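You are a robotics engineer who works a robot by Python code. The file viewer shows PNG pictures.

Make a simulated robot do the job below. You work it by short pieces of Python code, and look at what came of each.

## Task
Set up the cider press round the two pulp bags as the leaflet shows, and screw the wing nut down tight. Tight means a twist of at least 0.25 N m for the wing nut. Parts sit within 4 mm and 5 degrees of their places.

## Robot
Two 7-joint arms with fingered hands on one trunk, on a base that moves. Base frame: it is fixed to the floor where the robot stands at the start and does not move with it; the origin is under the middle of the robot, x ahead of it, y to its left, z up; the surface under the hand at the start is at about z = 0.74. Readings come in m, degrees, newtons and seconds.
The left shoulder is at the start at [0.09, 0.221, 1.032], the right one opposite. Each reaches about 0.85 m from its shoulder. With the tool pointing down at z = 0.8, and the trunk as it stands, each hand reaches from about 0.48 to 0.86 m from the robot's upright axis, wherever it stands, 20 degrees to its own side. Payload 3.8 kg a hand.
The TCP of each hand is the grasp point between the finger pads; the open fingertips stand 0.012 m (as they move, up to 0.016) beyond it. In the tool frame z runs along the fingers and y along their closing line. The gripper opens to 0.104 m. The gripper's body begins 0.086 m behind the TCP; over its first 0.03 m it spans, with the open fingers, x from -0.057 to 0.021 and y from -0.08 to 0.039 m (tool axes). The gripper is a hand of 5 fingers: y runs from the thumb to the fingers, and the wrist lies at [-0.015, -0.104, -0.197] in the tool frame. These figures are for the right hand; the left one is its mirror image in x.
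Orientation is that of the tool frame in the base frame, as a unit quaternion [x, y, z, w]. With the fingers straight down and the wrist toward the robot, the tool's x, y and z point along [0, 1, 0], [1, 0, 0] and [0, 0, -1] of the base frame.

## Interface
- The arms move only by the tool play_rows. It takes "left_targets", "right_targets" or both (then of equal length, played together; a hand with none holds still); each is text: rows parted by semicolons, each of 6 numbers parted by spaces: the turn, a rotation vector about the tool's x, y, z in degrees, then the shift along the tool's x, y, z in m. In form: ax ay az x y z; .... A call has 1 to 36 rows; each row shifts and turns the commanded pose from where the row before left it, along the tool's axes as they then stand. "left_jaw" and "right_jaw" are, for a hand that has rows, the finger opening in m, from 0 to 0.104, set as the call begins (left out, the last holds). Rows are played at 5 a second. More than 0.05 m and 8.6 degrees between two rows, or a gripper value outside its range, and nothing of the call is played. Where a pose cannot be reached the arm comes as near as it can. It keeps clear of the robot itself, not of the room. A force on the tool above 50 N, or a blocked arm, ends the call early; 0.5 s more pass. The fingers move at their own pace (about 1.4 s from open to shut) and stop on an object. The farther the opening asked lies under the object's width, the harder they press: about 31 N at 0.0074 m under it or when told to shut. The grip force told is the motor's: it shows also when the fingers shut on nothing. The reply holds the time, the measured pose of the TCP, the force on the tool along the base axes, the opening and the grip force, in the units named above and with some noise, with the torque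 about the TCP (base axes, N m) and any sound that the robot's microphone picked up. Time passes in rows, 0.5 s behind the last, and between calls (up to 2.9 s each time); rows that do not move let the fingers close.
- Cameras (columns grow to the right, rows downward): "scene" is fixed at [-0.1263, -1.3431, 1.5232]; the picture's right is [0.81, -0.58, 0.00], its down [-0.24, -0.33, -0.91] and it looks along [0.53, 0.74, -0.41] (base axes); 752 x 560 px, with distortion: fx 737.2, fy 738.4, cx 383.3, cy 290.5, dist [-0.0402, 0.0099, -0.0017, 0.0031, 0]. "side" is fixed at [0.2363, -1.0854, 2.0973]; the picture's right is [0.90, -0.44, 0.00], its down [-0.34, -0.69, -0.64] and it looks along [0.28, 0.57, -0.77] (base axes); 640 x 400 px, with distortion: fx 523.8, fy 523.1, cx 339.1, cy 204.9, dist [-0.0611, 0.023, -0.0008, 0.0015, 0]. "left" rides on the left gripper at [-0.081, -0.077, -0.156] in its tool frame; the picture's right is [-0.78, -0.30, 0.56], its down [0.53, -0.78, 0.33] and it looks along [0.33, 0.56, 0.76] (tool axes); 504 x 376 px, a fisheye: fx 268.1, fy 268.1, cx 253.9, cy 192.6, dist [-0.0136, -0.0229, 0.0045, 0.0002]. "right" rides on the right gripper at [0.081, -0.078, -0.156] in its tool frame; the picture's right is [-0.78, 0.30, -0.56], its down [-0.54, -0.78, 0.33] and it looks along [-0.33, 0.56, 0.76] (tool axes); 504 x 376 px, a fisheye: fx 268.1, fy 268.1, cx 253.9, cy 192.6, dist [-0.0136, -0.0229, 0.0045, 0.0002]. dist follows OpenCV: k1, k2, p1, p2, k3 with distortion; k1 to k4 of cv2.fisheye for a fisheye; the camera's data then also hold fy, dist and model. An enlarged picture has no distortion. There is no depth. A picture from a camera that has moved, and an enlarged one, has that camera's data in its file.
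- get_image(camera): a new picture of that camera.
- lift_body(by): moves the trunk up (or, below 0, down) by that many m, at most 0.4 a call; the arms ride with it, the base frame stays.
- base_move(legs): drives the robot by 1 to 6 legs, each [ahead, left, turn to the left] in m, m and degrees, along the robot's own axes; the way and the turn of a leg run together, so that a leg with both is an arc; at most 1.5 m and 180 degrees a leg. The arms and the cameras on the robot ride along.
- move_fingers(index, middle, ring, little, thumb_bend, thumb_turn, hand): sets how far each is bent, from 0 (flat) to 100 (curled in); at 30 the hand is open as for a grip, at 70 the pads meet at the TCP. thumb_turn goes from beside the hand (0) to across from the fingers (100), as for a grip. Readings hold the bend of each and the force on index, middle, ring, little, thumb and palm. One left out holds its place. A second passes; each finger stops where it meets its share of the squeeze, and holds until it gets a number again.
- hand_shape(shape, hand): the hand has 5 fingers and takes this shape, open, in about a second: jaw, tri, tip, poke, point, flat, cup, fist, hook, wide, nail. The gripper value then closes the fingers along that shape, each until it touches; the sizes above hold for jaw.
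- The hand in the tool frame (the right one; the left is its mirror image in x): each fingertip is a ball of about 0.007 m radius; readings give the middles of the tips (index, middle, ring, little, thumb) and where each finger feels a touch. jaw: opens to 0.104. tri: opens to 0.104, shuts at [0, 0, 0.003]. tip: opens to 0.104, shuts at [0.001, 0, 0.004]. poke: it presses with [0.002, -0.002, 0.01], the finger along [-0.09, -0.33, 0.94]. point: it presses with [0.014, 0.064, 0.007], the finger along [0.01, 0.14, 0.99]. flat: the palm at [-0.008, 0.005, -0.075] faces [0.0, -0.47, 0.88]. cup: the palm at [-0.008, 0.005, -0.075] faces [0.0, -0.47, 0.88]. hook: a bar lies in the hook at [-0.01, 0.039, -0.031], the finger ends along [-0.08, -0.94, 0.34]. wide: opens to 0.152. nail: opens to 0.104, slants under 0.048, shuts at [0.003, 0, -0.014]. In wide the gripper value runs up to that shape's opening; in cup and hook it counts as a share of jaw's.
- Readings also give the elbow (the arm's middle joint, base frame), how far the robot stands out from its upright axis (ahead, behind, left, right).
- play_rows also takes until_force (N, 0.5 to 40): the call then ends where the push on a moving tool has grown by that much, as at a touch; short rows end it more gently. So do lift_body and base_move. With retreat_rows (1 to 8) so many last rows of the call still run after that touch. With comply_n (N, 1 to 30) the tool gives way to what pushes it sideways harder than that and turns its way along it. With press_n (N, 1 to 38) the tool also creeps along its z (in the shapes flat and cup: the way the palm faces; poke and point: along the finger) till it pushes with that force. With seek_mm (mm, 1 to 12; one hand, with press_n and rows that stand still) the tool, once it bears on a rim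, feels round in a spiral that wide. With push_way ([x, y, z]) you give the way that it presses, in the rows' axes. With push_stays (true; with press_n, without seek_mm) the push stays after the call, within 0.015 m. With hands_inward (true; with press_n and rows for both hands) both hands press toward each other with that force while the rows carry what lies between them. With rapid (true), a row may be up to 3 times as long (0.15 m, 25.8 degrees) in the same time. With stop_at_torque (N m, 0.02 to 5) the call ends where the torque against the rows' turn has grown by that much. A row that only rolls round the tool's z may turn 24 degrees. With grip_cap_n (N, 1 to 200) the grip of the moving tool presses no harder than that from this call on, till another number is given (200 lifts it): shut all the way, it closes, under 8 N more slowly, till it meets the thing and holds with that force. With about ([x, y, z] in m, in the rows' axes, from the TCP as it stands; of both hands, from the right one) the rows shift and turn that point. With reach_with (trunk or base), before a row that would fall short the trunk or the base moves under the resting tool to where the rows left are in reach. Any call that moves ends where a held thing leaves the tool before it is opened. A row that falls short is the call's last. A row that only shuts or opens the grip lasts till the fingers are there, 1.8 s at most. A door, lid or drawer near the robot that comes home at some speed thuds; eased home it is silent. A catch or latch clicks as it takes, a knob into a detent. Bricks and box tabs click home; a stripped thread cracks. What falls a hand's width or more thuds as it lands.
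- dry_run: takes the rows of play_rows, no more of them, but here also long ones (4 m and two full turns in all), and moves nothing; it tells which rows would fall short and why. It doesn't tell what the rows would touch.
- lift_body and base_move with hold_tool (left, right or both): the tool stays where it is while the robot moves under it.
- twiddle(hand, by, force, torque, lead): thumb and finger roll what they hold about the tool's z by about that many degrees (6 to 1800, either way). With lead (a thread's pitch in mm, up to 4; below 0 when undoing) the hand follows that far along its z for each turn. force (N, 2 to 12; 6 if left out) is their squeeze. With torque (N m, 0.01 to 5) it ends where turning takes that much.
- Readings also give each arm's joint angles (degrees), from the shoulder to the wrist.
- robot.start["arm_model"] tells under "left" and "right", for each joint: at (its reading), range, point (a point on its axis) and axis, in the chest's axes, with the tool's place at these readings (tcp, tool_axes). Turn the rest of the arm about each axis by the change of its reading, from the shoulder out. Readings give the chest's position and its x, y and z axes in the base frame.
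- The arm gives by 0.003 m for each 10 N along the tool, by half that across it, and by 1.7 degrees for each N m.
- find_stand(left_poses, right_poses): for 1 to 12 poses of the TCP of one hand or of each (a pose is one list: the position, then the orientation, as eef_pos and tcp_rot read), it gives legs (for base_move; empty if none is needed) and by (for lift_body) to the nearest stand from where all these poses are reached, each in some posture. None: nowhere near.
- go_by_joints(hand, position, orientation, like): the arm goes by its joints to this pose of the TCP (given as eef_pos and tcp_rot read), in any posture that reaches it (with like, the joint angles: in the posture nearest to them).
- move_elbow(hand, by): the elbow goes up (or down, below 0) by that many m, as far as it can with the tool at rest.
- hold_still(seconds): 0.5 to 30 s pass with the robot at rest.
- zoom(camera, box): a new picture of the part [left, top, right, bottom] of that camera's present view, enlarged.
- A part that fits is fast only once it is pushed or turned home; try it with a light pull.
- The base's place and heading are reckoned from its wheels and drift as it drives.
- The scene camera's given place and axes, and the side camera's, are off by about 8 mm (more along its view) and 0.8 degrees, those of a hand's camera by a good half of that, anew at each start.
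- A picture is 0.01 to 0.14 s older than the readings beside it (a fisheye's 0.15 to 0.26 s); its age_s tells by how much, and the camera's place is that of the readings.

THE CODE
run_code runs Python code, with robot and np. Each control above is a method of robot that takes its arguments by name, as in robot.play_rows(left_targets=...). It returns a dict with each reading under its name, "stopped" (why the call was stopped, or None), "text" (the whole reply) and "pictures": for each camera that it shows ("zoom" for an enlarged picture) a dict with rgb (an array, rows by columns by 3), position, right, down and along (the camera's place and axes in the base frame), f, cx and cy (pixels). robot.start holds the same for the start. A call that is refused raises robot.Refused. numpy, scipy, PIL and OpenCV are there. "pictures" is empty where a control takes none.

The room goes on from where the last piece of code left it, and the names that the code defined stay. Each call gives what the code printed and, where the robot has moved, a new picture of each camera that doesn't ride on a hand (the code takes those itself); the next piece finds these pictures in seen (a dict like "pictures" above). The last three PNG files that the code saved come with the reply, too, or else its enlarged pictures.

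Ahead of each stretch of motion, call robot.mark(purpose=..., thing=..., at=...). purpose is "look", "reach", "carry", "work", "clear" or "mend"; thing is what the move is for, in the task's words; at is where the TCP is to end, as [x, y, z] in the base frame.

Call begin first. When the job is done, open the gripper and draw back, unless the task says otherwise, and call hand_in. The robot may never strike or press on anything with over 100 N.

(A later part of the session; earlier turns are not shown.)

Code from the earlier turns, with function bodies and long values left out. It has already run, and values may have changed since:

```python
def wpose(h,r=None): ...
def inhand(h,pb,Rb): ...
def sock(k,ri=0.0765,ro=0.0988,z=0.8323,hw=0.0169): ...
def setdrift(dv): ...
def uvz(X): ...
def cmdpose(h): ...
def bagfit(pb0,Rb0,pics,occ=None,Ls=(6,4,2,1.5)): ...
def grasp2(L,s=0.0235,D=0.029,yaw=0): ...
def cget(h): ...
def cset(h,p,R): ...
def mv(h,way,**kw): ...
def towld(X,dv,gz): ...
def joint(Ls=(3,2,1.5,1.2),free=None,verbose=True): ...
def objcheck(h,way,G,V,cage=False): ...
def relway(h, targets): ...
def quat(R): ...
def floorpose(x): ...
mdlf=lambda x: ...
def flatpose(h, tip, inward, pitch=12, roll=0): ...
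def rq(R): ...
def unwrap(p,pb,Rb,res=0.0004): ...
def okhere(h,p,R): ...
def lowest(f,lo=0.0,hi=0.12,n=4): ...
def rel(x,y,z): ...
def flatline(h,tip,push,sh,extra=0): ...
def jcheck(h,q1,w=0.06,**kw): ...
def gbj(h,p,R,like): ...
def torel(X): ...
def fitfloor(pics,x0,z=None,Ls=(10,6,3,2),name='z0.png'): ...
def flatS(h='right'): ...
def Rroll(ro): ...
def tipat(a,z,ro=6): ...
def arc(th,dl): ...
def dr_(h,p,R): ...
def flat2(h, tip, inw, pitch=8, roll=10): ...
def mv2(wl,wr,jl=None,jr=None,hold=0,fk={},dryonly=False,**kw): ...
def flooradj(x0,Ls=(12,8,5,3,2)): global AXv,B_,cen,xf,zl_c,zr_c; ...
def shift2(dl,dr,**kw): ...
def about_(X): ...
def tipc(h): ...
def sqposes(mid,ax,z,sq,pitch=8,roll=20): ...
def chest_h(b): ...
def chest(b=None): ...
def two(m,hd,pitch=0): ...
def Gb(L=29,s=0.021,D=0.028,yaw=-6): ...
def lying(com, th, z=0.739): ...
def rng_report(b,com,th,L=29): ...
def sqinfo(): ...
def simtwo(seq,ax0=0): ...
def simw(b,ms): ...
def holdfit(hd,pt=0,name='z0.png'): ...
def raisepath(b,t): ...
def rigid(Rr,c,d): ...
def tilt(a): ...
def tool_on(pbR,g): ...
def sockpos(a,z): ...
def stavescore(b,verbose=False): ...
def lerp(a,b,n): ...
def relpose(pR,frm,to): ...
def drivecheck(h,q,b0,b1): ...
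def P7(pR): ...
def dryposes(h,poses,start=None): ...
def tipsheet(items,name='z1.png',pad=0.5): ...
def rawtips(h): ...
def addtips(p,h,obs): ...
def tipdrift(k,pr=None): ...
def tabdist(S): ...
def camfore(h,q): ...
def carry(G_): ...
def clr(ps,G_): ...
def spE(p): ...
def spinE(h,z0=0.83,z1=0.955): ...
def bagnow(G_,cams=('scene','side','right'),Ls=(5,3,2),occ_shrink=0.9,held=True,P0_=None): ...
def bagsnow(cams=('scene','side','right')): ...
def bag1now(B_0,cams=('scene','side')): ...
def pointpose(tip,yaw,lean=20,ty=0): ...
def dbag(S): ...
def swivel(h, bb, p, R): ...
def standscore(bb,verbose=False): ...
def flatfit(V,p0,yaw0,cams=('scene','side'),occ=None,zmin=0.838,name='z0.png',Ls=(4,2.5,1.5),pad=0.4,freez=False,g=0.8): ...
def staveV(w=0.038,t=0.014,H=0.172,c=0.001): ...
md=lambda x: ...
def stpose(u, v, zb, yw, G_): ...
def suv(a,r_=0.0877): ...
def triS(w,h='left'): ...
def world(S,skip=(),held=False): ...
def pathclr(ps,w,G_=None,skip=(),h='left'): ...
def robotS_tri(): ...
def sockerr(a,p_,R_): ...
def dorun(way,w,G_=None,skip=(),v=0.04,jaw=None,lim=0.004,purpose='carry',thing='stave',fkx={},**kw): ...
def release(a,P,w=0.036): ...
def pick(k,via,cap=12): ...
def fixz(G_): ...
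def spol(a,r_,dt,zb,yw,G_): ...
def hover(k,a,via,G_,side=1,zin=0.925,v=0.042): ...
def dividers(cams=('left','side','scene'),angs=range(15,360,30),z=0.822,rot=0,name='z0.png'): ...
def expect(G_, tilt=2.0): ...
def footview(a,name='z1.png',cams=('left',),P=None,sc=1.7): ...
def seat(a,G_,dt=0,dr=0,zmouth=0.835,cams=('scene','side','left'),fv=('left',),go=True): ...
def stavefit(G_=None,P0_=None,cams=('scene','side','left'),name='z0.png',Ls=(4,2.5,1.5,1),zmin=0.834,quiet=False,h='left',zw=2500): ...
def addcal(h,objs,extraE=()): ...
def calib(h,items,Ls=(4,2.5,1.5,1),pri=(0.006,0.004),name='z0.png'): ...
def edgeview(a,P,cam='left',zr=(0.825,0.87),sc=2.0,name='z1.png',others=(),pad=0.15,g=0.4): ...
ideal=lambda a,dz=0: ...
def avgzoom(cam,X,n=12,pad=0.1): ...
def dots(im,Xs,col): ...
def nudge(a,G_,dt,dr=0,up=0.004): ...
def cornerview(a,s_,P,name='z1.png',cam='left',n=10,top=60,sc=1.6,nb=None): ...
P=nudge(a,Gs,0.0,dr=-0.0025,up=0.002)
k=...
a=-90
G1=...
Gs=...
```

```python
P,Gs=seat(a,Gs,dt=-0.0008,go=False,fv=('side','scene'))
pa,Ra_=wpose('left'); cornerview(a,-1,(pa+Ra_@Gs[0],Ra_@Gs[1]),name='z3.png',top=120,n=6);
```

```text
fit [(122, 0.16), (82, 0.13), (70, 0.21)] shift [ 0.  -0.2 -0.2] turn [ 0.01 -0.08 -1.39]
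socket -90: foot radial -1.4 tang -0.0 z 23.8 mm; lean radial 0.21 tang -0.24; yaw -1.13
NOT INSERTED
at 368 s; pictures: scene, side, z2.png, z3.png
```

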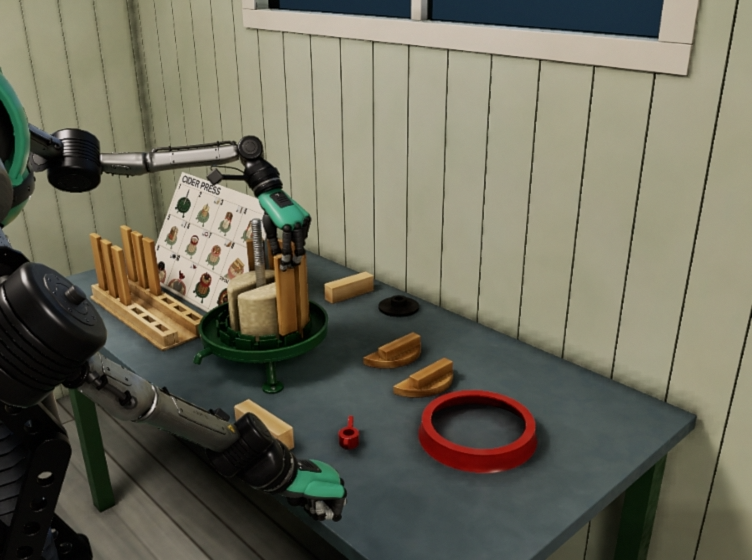

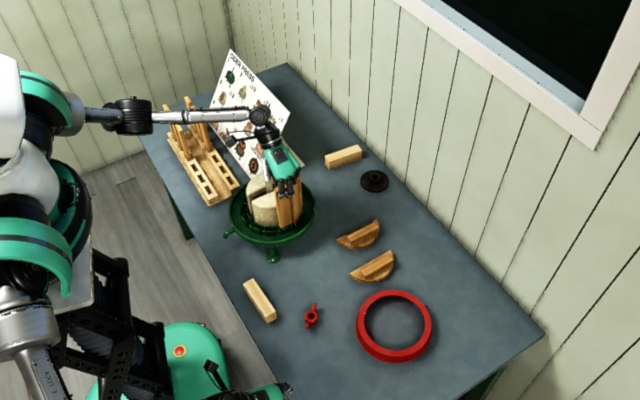

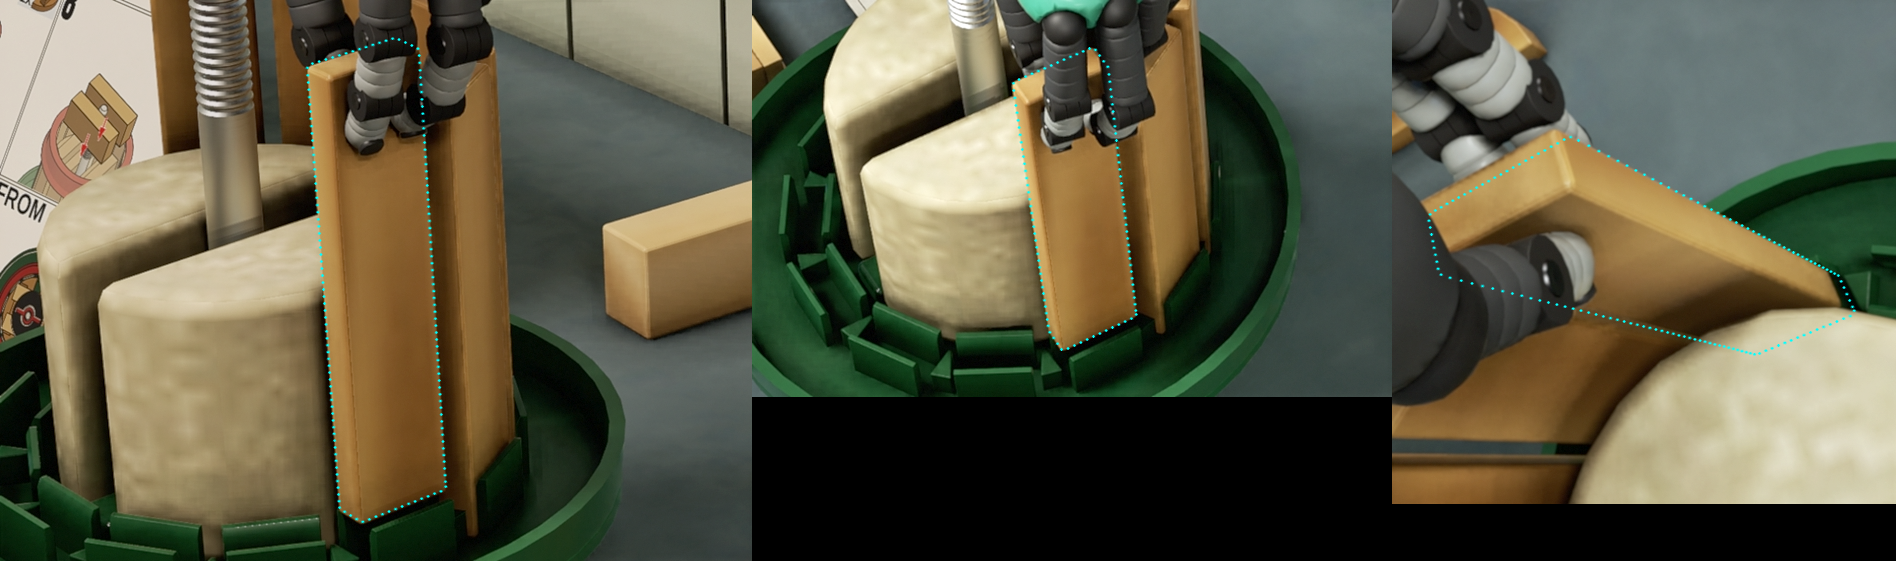

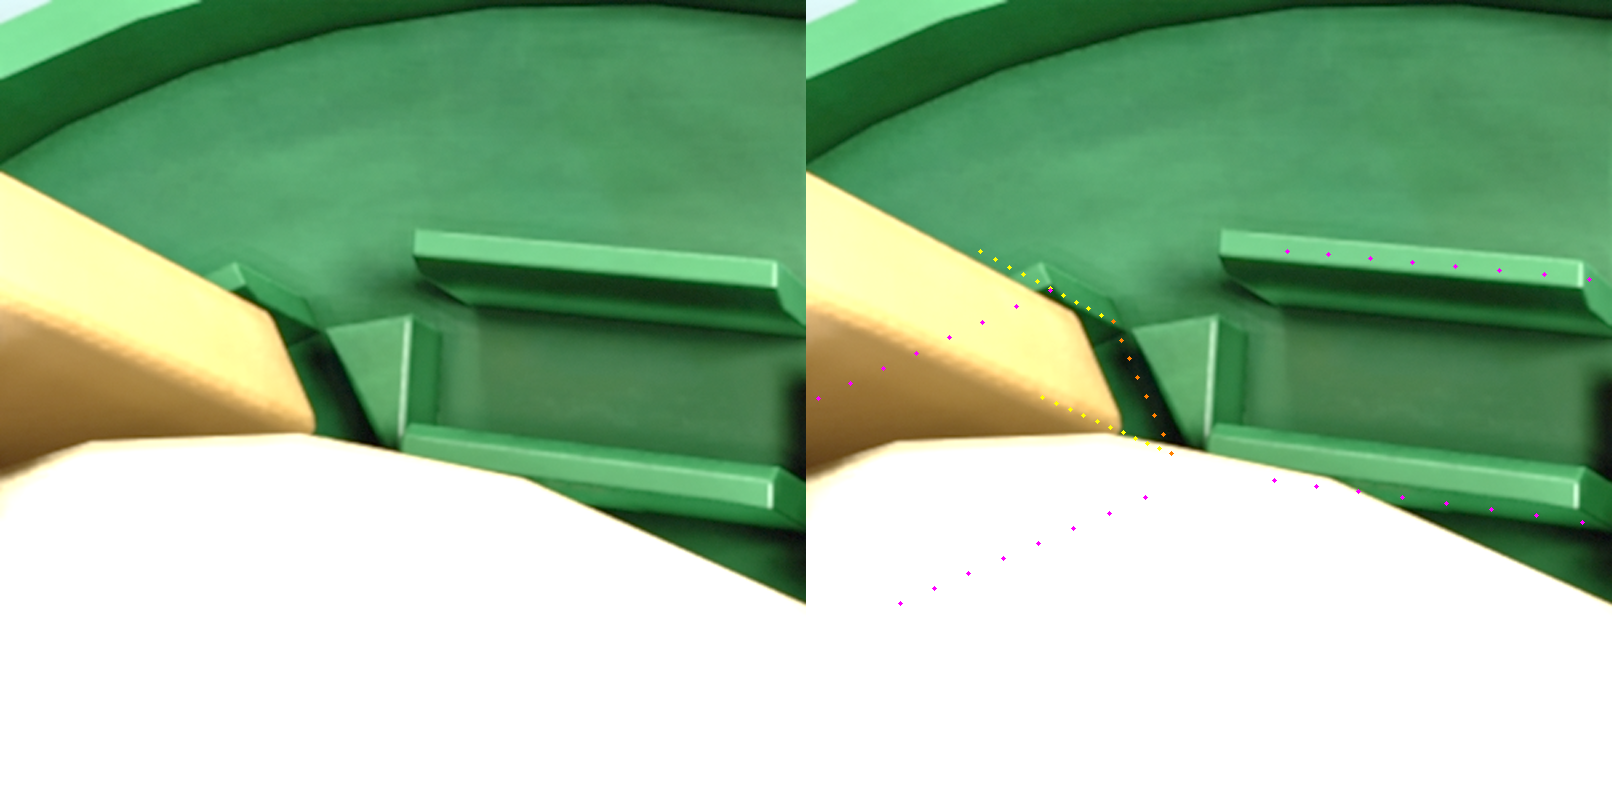

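```python
P,Gs=seat(a,Gs,dt=-0.0005,zmouth=None,cams=('scene','side'),fv=('side','scene')); print(P)
```

```text
fit [(122, 0.1), (83, 0.11)] shift [-0.5 -1.1  0. ] turn [ 0.35 -0.14 -0.53]
socket -90: foot radial -1.2 tang -0.1 z 23.8 mm; lean radial 0.54 tang -0.43; yaw -1.66
stopped in row 8 (le [-0.4, -0.4, 0.4] foot z by the arm 0.8099
fit [(100, 0.04), (54, 0.08)] shift [ 0.3 -0.5 -0.1] turn [0.24 0.12 0.1 ]
socket -90: foot radial -0.1 tang 0.6 z -0.2 mm; lean radial 0.25 tang -0.08; yaw -0.07
(array([ 0.5135, -0.1645,  0.9788]), array([[ 0.1154,  0.9933, -0.0009],
       [-0.9933,  0.1154, -0.0044],
       [-0.0043,  0.0014,  1.    ]]))
at 370 s; pictures: scene, side, z2.png, z0.png
```

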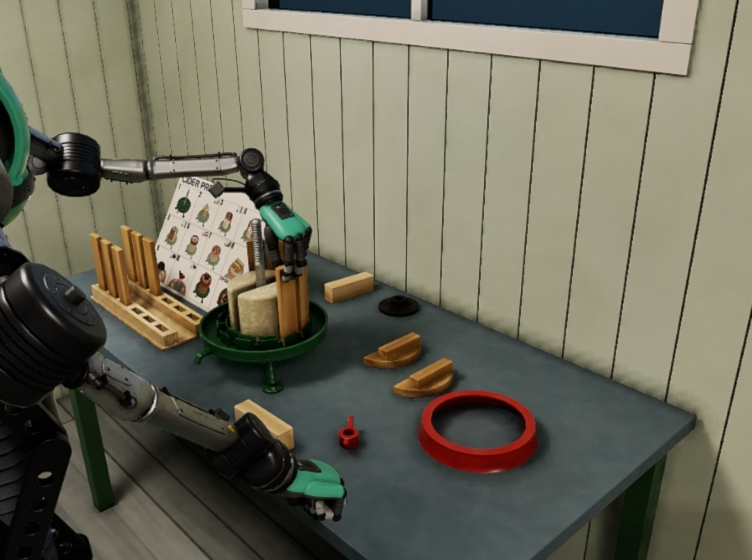

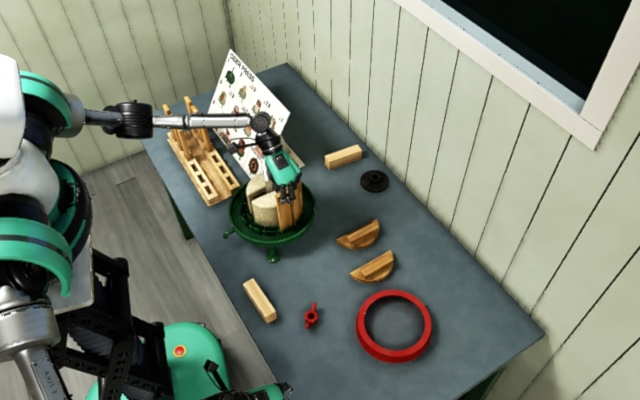

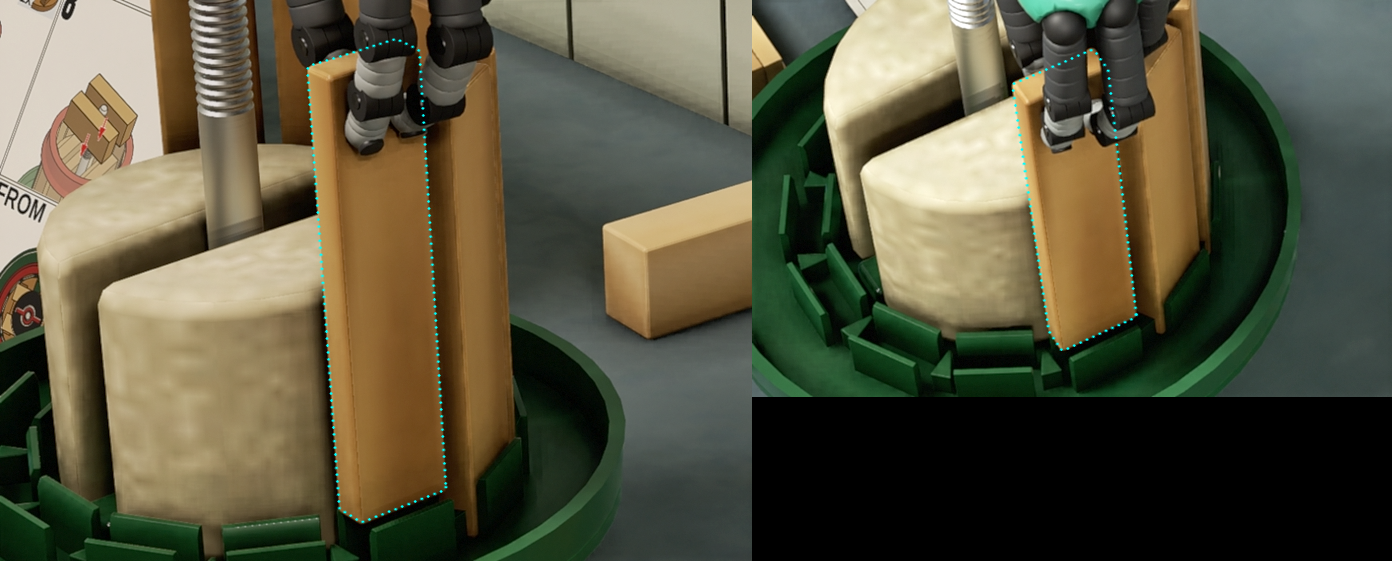

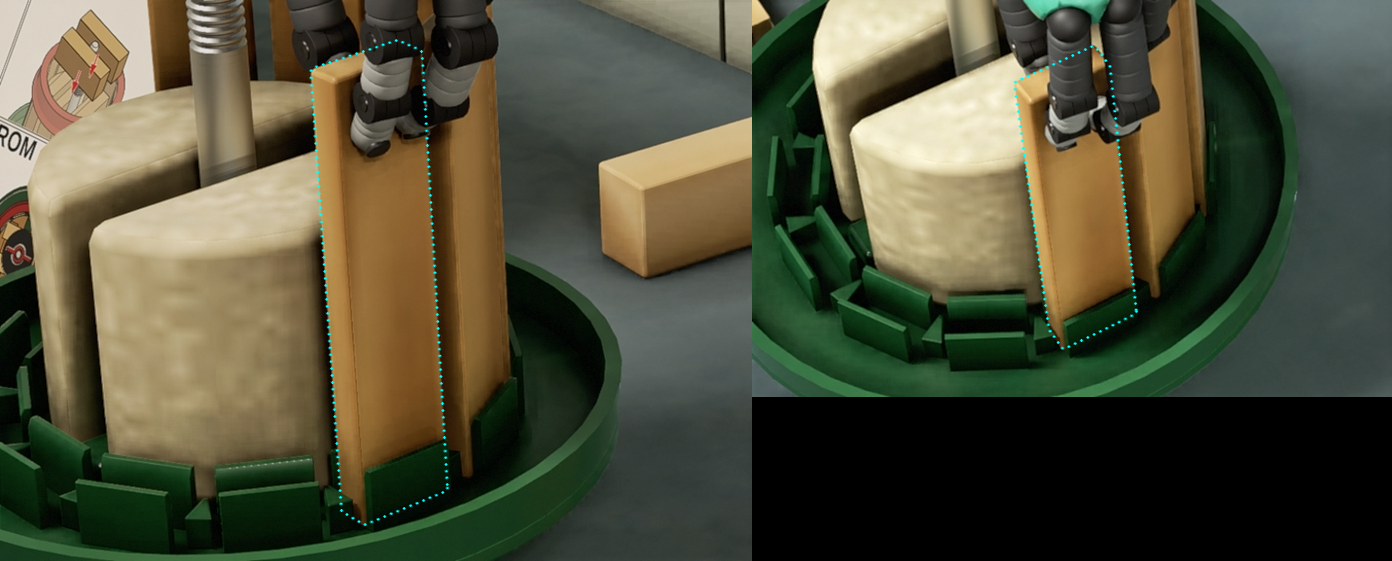

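```python
if release(a,ideal(a)):
    k='F3'; Gs=pick(k,via=[((-0.085,-0.06,1.025),0.15),((-0.11,0.10,1.02),0.5),((-0.065,0.31,0.99),0.85)])
    print(Gs)
```

```text
released, force 0.0 w 0.0363
18 {'h-spindle': 0.027, 'h-rack': 0.022, 'h-staves': 0.01} 
left t=376.0 stop: None p [0.407  0.3141 0.9012] yaw 6.8 z [-0.001  0.003 -1.   ] F [0.4, 0.5, 0.3] M [-0.03, 0.01, -0.02] w 0.0375 g 0.1 [0.0, 0.1, 0.1, 0.0, 0.1, 0.1] q [-21.4, 60.1, 8.9, 74.2, 71.4, -32.4, -8.8] 
   >> left joints allow a turn about the tool's z of: [50.0, 0.0]
   >> stops so far: 2
off [0.8 0.6 0.2]
0.0091 [5.7, 5.4, 0.0, 0.0, 10.9, 0.1]
fit [(98, 0.22), (58, 0.25), (62, 0.32)] shift [-1.1 -1.   0.1] turn [-0.18  0.25  0.36]
(array([-0.0012, -0.0021, -0.0161]), array([[ 0.0045,  1.    ,  0.0059],
       [ 1.    , -0.0045,  0.004 ],
       [ 0.004 ,  0.0059, -1.    ]]))
at 378 s; pictures: scene, side, z1.png
```

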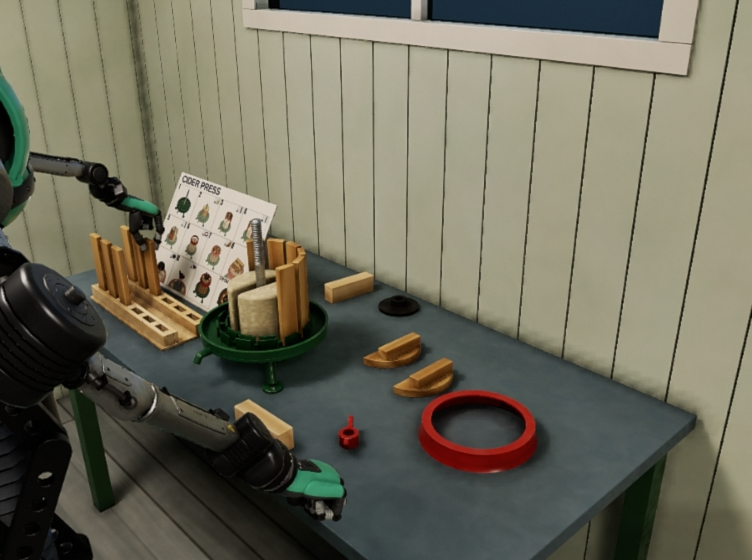

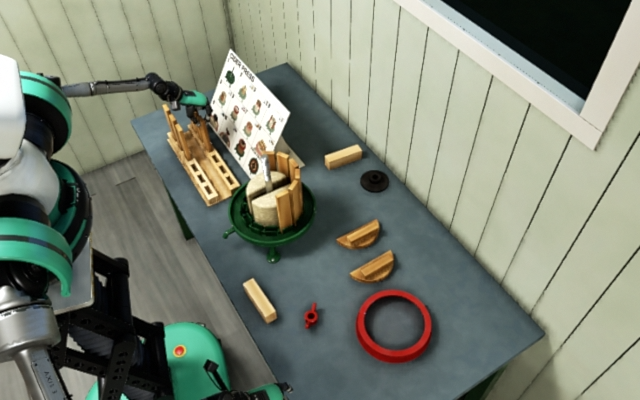

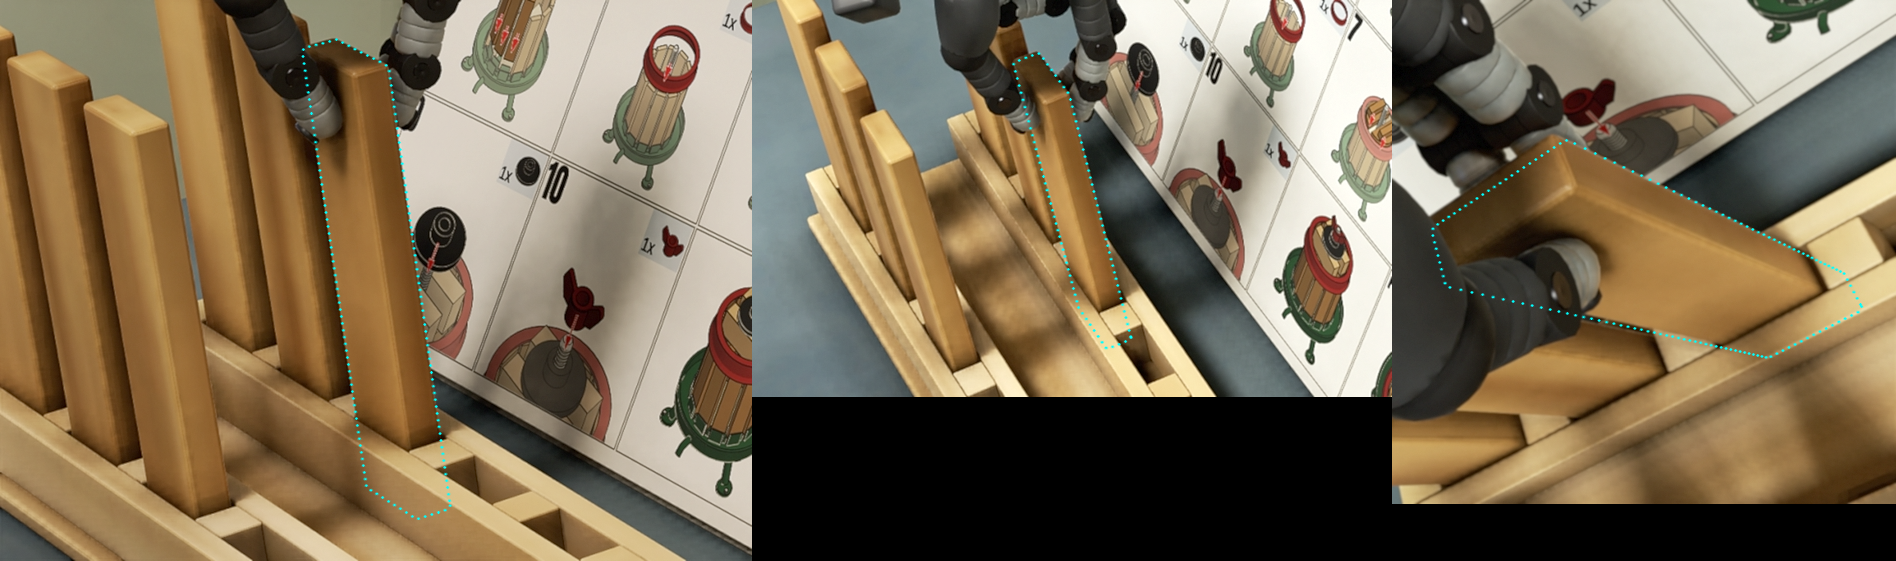

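```python
a=-120
G1=hover(k,a,[(-0.065,0.29,0.84,0.08),(-0.12,0.10,0.875,0.45),(-0.115,-0.035,0.88,0.82)],expect(fixz(Gs),1.0),side=-1,zin=0.88)
if G1 is not None:
    Gs=G1; q=stavefit(Gs,cams=('scene','side'),name='z1.png'); sockerr(a,*q[:2]); Gs=inhand('left',*q[:2])
```

```text
23 {'h-rack': 0.027, 'h-staves': 0.019, 's-base': 0.008, 's-bag0': 0.012, 's-bag1': 0.028, 's-rack': 0.025, 's-staves': 0.008} 
left t=383.0 stop: None p [ 0.4672 -0.1605  0.993 ] yaw -113.2 z [-0.003 -0.018 -1.   ] F [0.4, 0.0, -1.3] M [0.0, 0.0, 0.0] w 0.0091 g 11.9 [5.5, 5.3, 0.0, 0.1, 10.8, 0.0] q [45.7, 28.8, -42.2, 66.1, 84.6, -88.3, -85.7] 
   >> left_touch: [[-0.0083, 0.006, 0.0044], [0.0086, 0.0056, 0.0039], -, -, [0.0, -0.0078, 0.0028]]
   >> left joints allow a turn about the tool's z of: [90.0, -200.0]
   >> stops so far: 2
fit [(140, 0.26), (79, 0.23), (69, 0.5)] shift [ 0.8  2.7 -0. ] turn [-1.52 -0.67  0.49]
socket -120: foot radial 1.6 tang 2.1 z 30.3 mm; lean radial -1.11 tang -1.14; yaw 0.81
fit [(139, 0.24), (79, 0.13)] shift [-1.1 -3.2  0.1] turn [ 1.01 -0.38  0.64]
socket -120: foot radial 1.8 tang 2.2 z 30.3 mm; lean radial -0.02 tang -1.09; yaw 1.45
at 383 s; pictures: scene, side, z0.png, z1.png
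```

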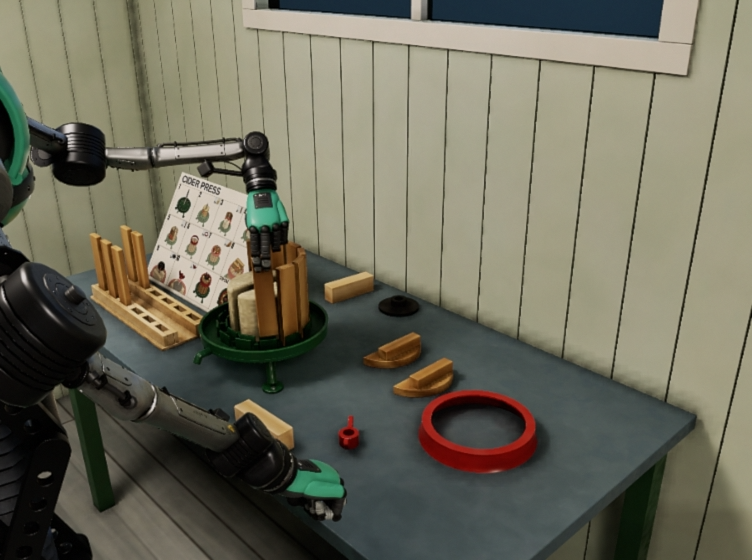

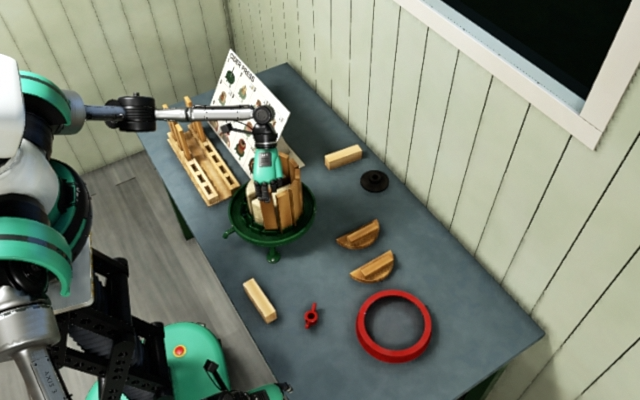

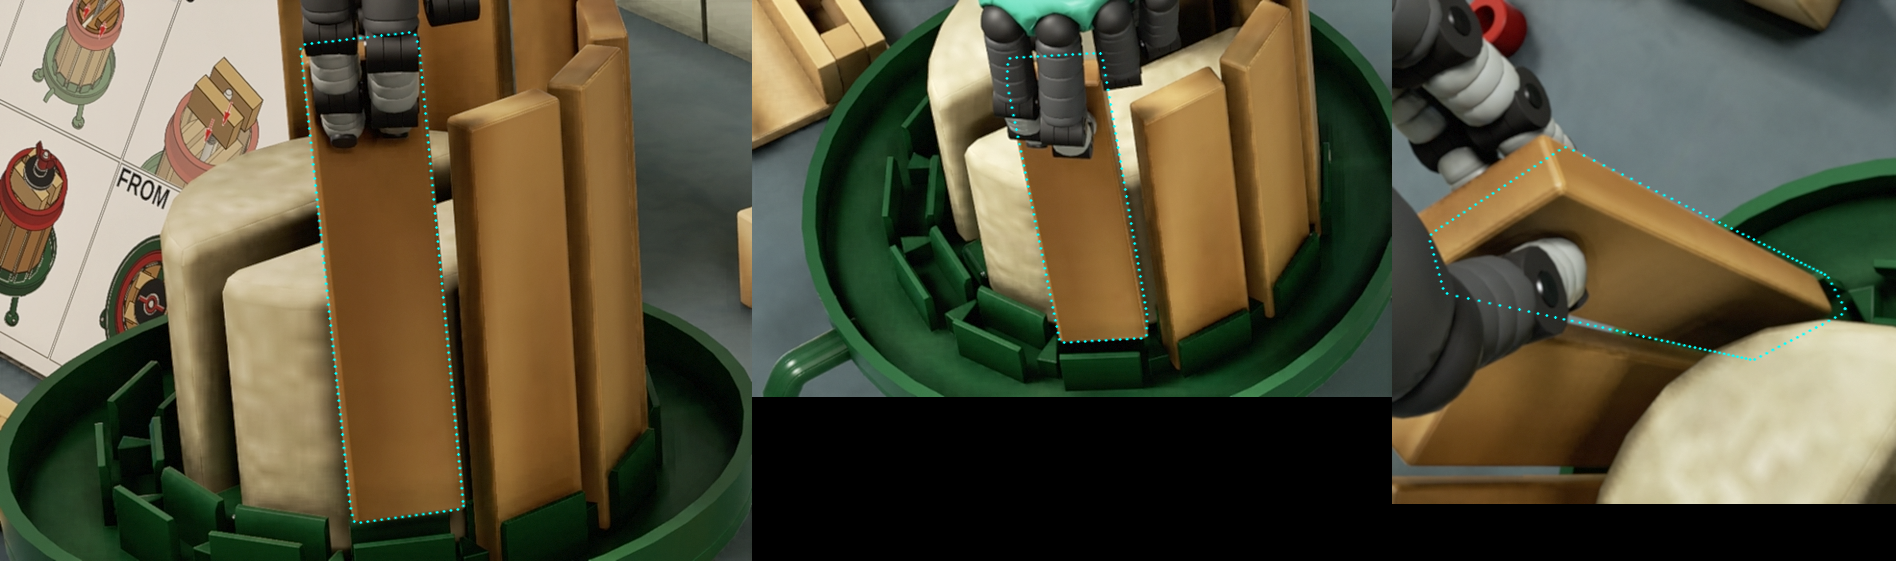

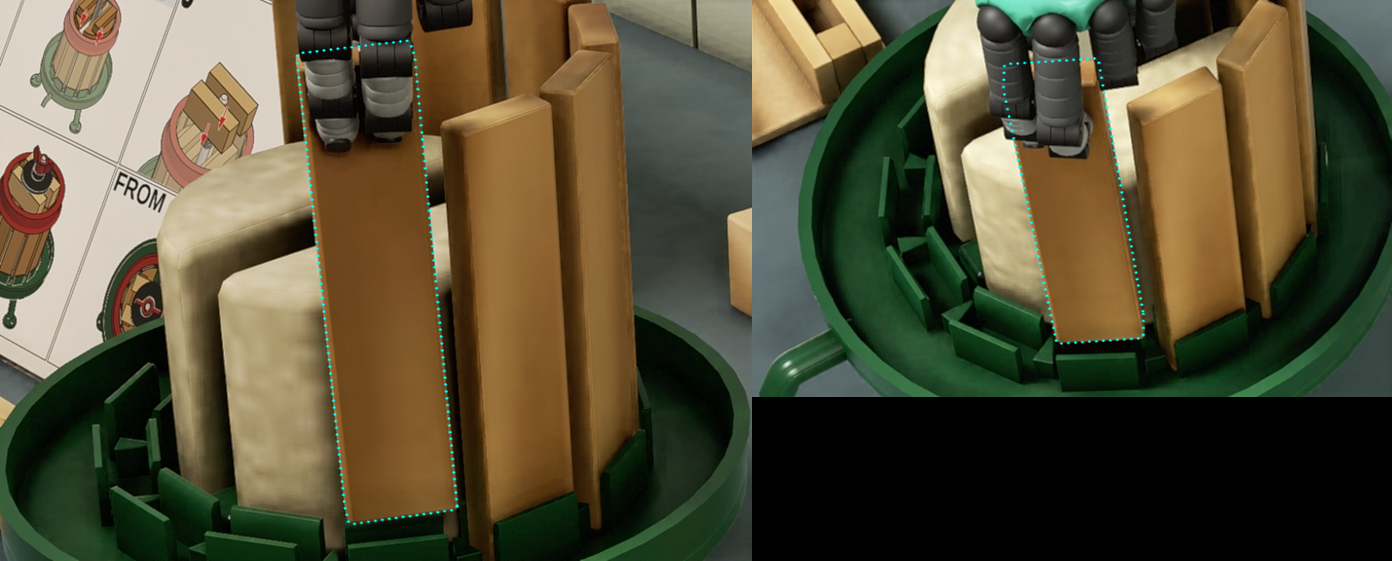

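```python
P,Gs=seat(a,Gs,dt=0.0,cams=('scene','side'),fv=('side','scene')); print(P)
```

```text
fit [(139, 0.16), (78, 0.15)] shift [ 1.2 -0.9  0. ] turn [ 0.2  -0.07  0.68]
socket -120: foot radial -0.5 tang 0.9 z 25.1 mm; lean radial 0.38 tang -0.35; yaw 0.38
stopped in row 8 (le [-0.3, -0.2, 1.0] foot z by the arm 0.8094
fit [(99, 0.18), (48, 0.16)] shift [-0.1  1.  -0. ] turn [-0.79  0.47  0.72]
socket -120: foot radial 2.4 tang -0.5 z -0.5 mm; lean radial -0.88 tang 0.39; yaw 0.51
(array([ 0.4689, -0.1574,  0.9784]), array([[-0.3873,  0.9219,  0.0124],
       [-0.9218, -0.3875,  0.0114],
       [ 0.0153, -0.007 ,  0.9999]]))
at 386 s; pictures: scene, side, z2.png, z0.png
```

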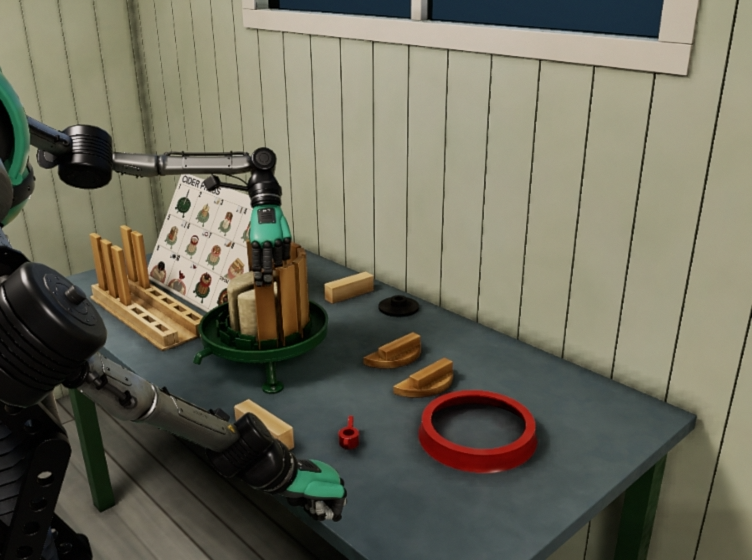

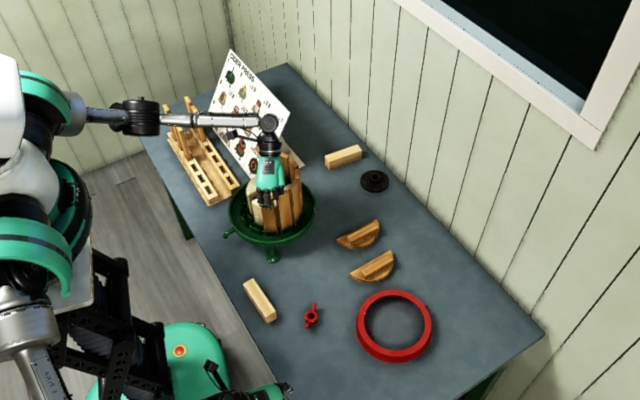

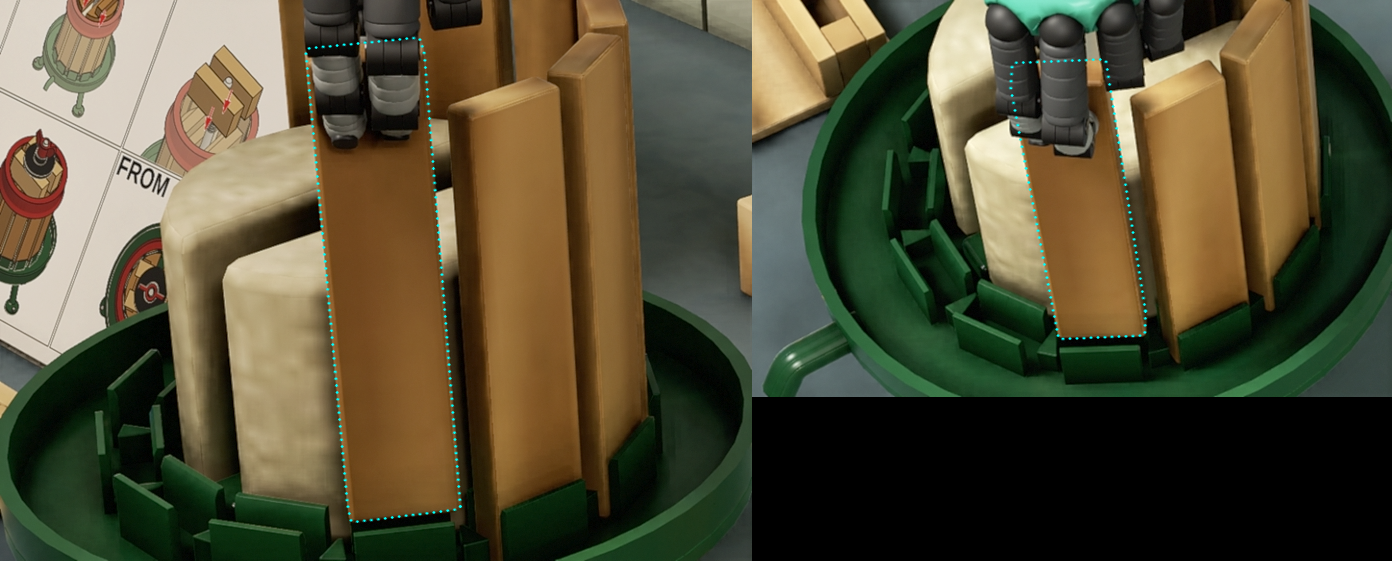

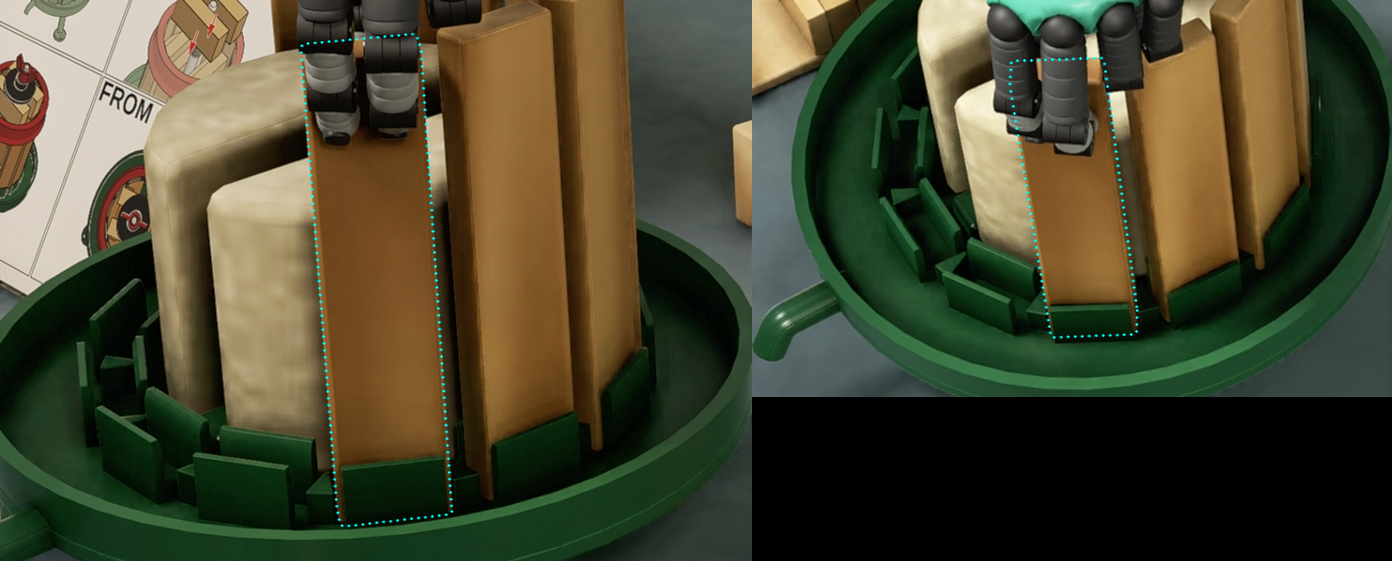

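```python
if release(a,ideal(a)):
    k='N3'; Gs=pick(k,via=[((-0.11,-0.03,1.025),0.18),((-0.13,0.12,1.02),0.5),((-0.13,0.31,0.99),0.87)])
    print(Gs)
```

```text
released, force 0.1 w 0.0341
22 {'h-spindle': 0.027, 'h-rack': 0.022, 'h-staves': 0.01} 
left t=393.1 stop: None p [0.3251 0.3052 0.9002] yaw 6.7 z [-0.001  0.003 -1.   ] F [0.4, 0.0, -1.4] M [0.01, -0.01, -0.01] w 0.0357 g 0.0 [0.1, 0.2, 0.0, 0.0, 0.1, 0.0] q [-38.4, 43.9, 31.6, 89.1, 63.4, -38.9, -14.3] 
   >> left joints allow a turn about the tool's z of: [100.0, -200.0]
   >> stops so far: 2
off [-1.6  1.  -0.8]
0.0069 [7.3, 5.7, 0.0, 0.1, 12.8, 0.0]
fit [(11, 0.89), (51, 0.42), (73, 0.12)] shift [-1.1  2.4  0. ] turn [-1.51  0.01 -0.65]
(array([ 0.0014,  0.0005, -0.0165]), array([[-0.0117,  0.9995,  0.0279],
       [ 0.9999,  0.0116,  0.0041],
       [ 0.0038,  0.0279, -0.9996]]))
at 395 s; pictures: scene, side, z1.png
```

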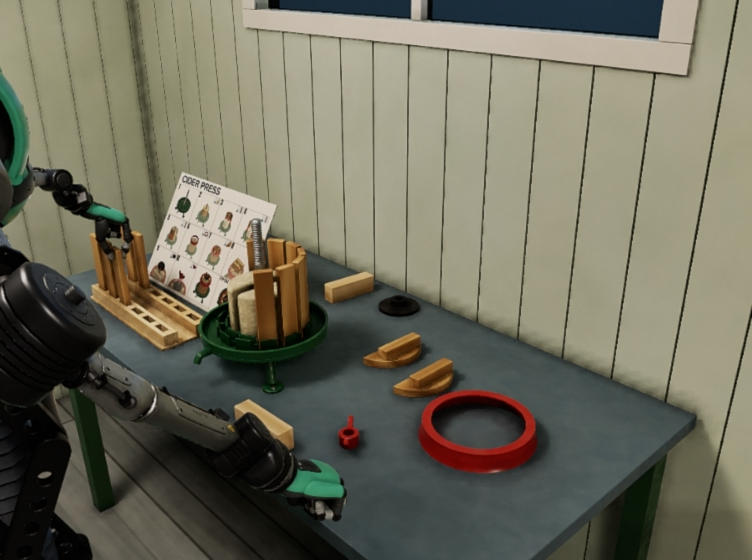

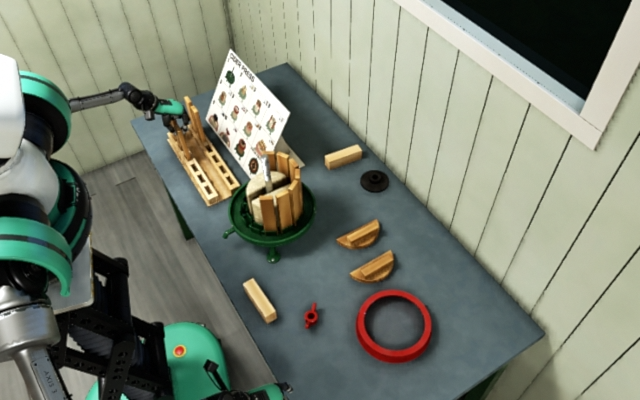

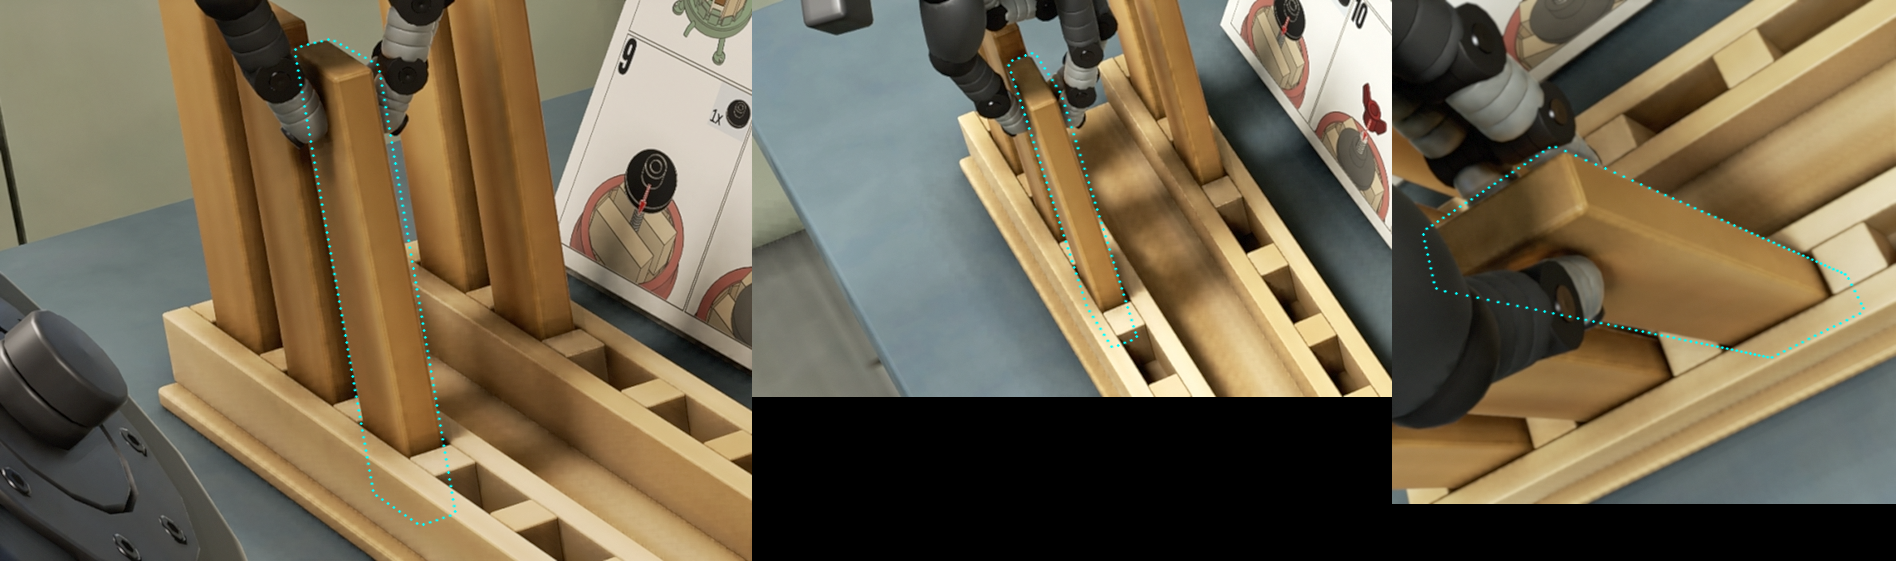

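```python
a=90
G1=hover(k,a,[(-0.115,0.29,0.84,0.2),(-0.065,0.17,0.875,0.72)],expect(fixz(Gs),1.0),side=1,zin=0.88)
if G1 is not None:
    Gs=G1; pa,Ra_=wpose('left'); footview(a,cams=('left',),P=(pa+Ra_@Gs[0],Ra_@Gs[1]))
```

```text
17 {'h-rack': 0.027, 'h-staves': 0.013, 's-base': 0.008, 's-bag1': 0.01, 's-rack': 0.023, 's-staves': 0.008} 
left t=398.9 stop: None p [0.4899 0.0116 0.9916] yaw -82.6 z [ 0.026 -0.01  -1.   ] F [-0.6, -0.1, 0.5] M [-0.01, -0.03, 0.03] w 0.0061 g 11.4 [7.3, 5.6, 0.1, 0.0, 13.0, 0.0] q [31.6, 46.4, -25.6, 71.1, 87.7, -78.2, -76.5] 
   >> left_touch: [[-0.0095, 0.004, 0.0051], [0.0078, 0.0052, 0.0044], -, -, [-0.0003, -0.0079, 0.0025]]
   >> left joints allow a turn about the tool's z of: [100.0, -270.0]
   >> stops so far: 2
fit [(74, 0.07), (34, 0.44), (92, 0.34)] shift [-2.1  3.1  0. ] turn [-1.3  -1.73 -0.71]
socket 90: foot radial 0.7 tang -0.8 z 29.4 mm; lean radial 1.26 tang 1.35; yaw -0.68
at 399 s; pictures: scene, side, z0.png, z1.png
```

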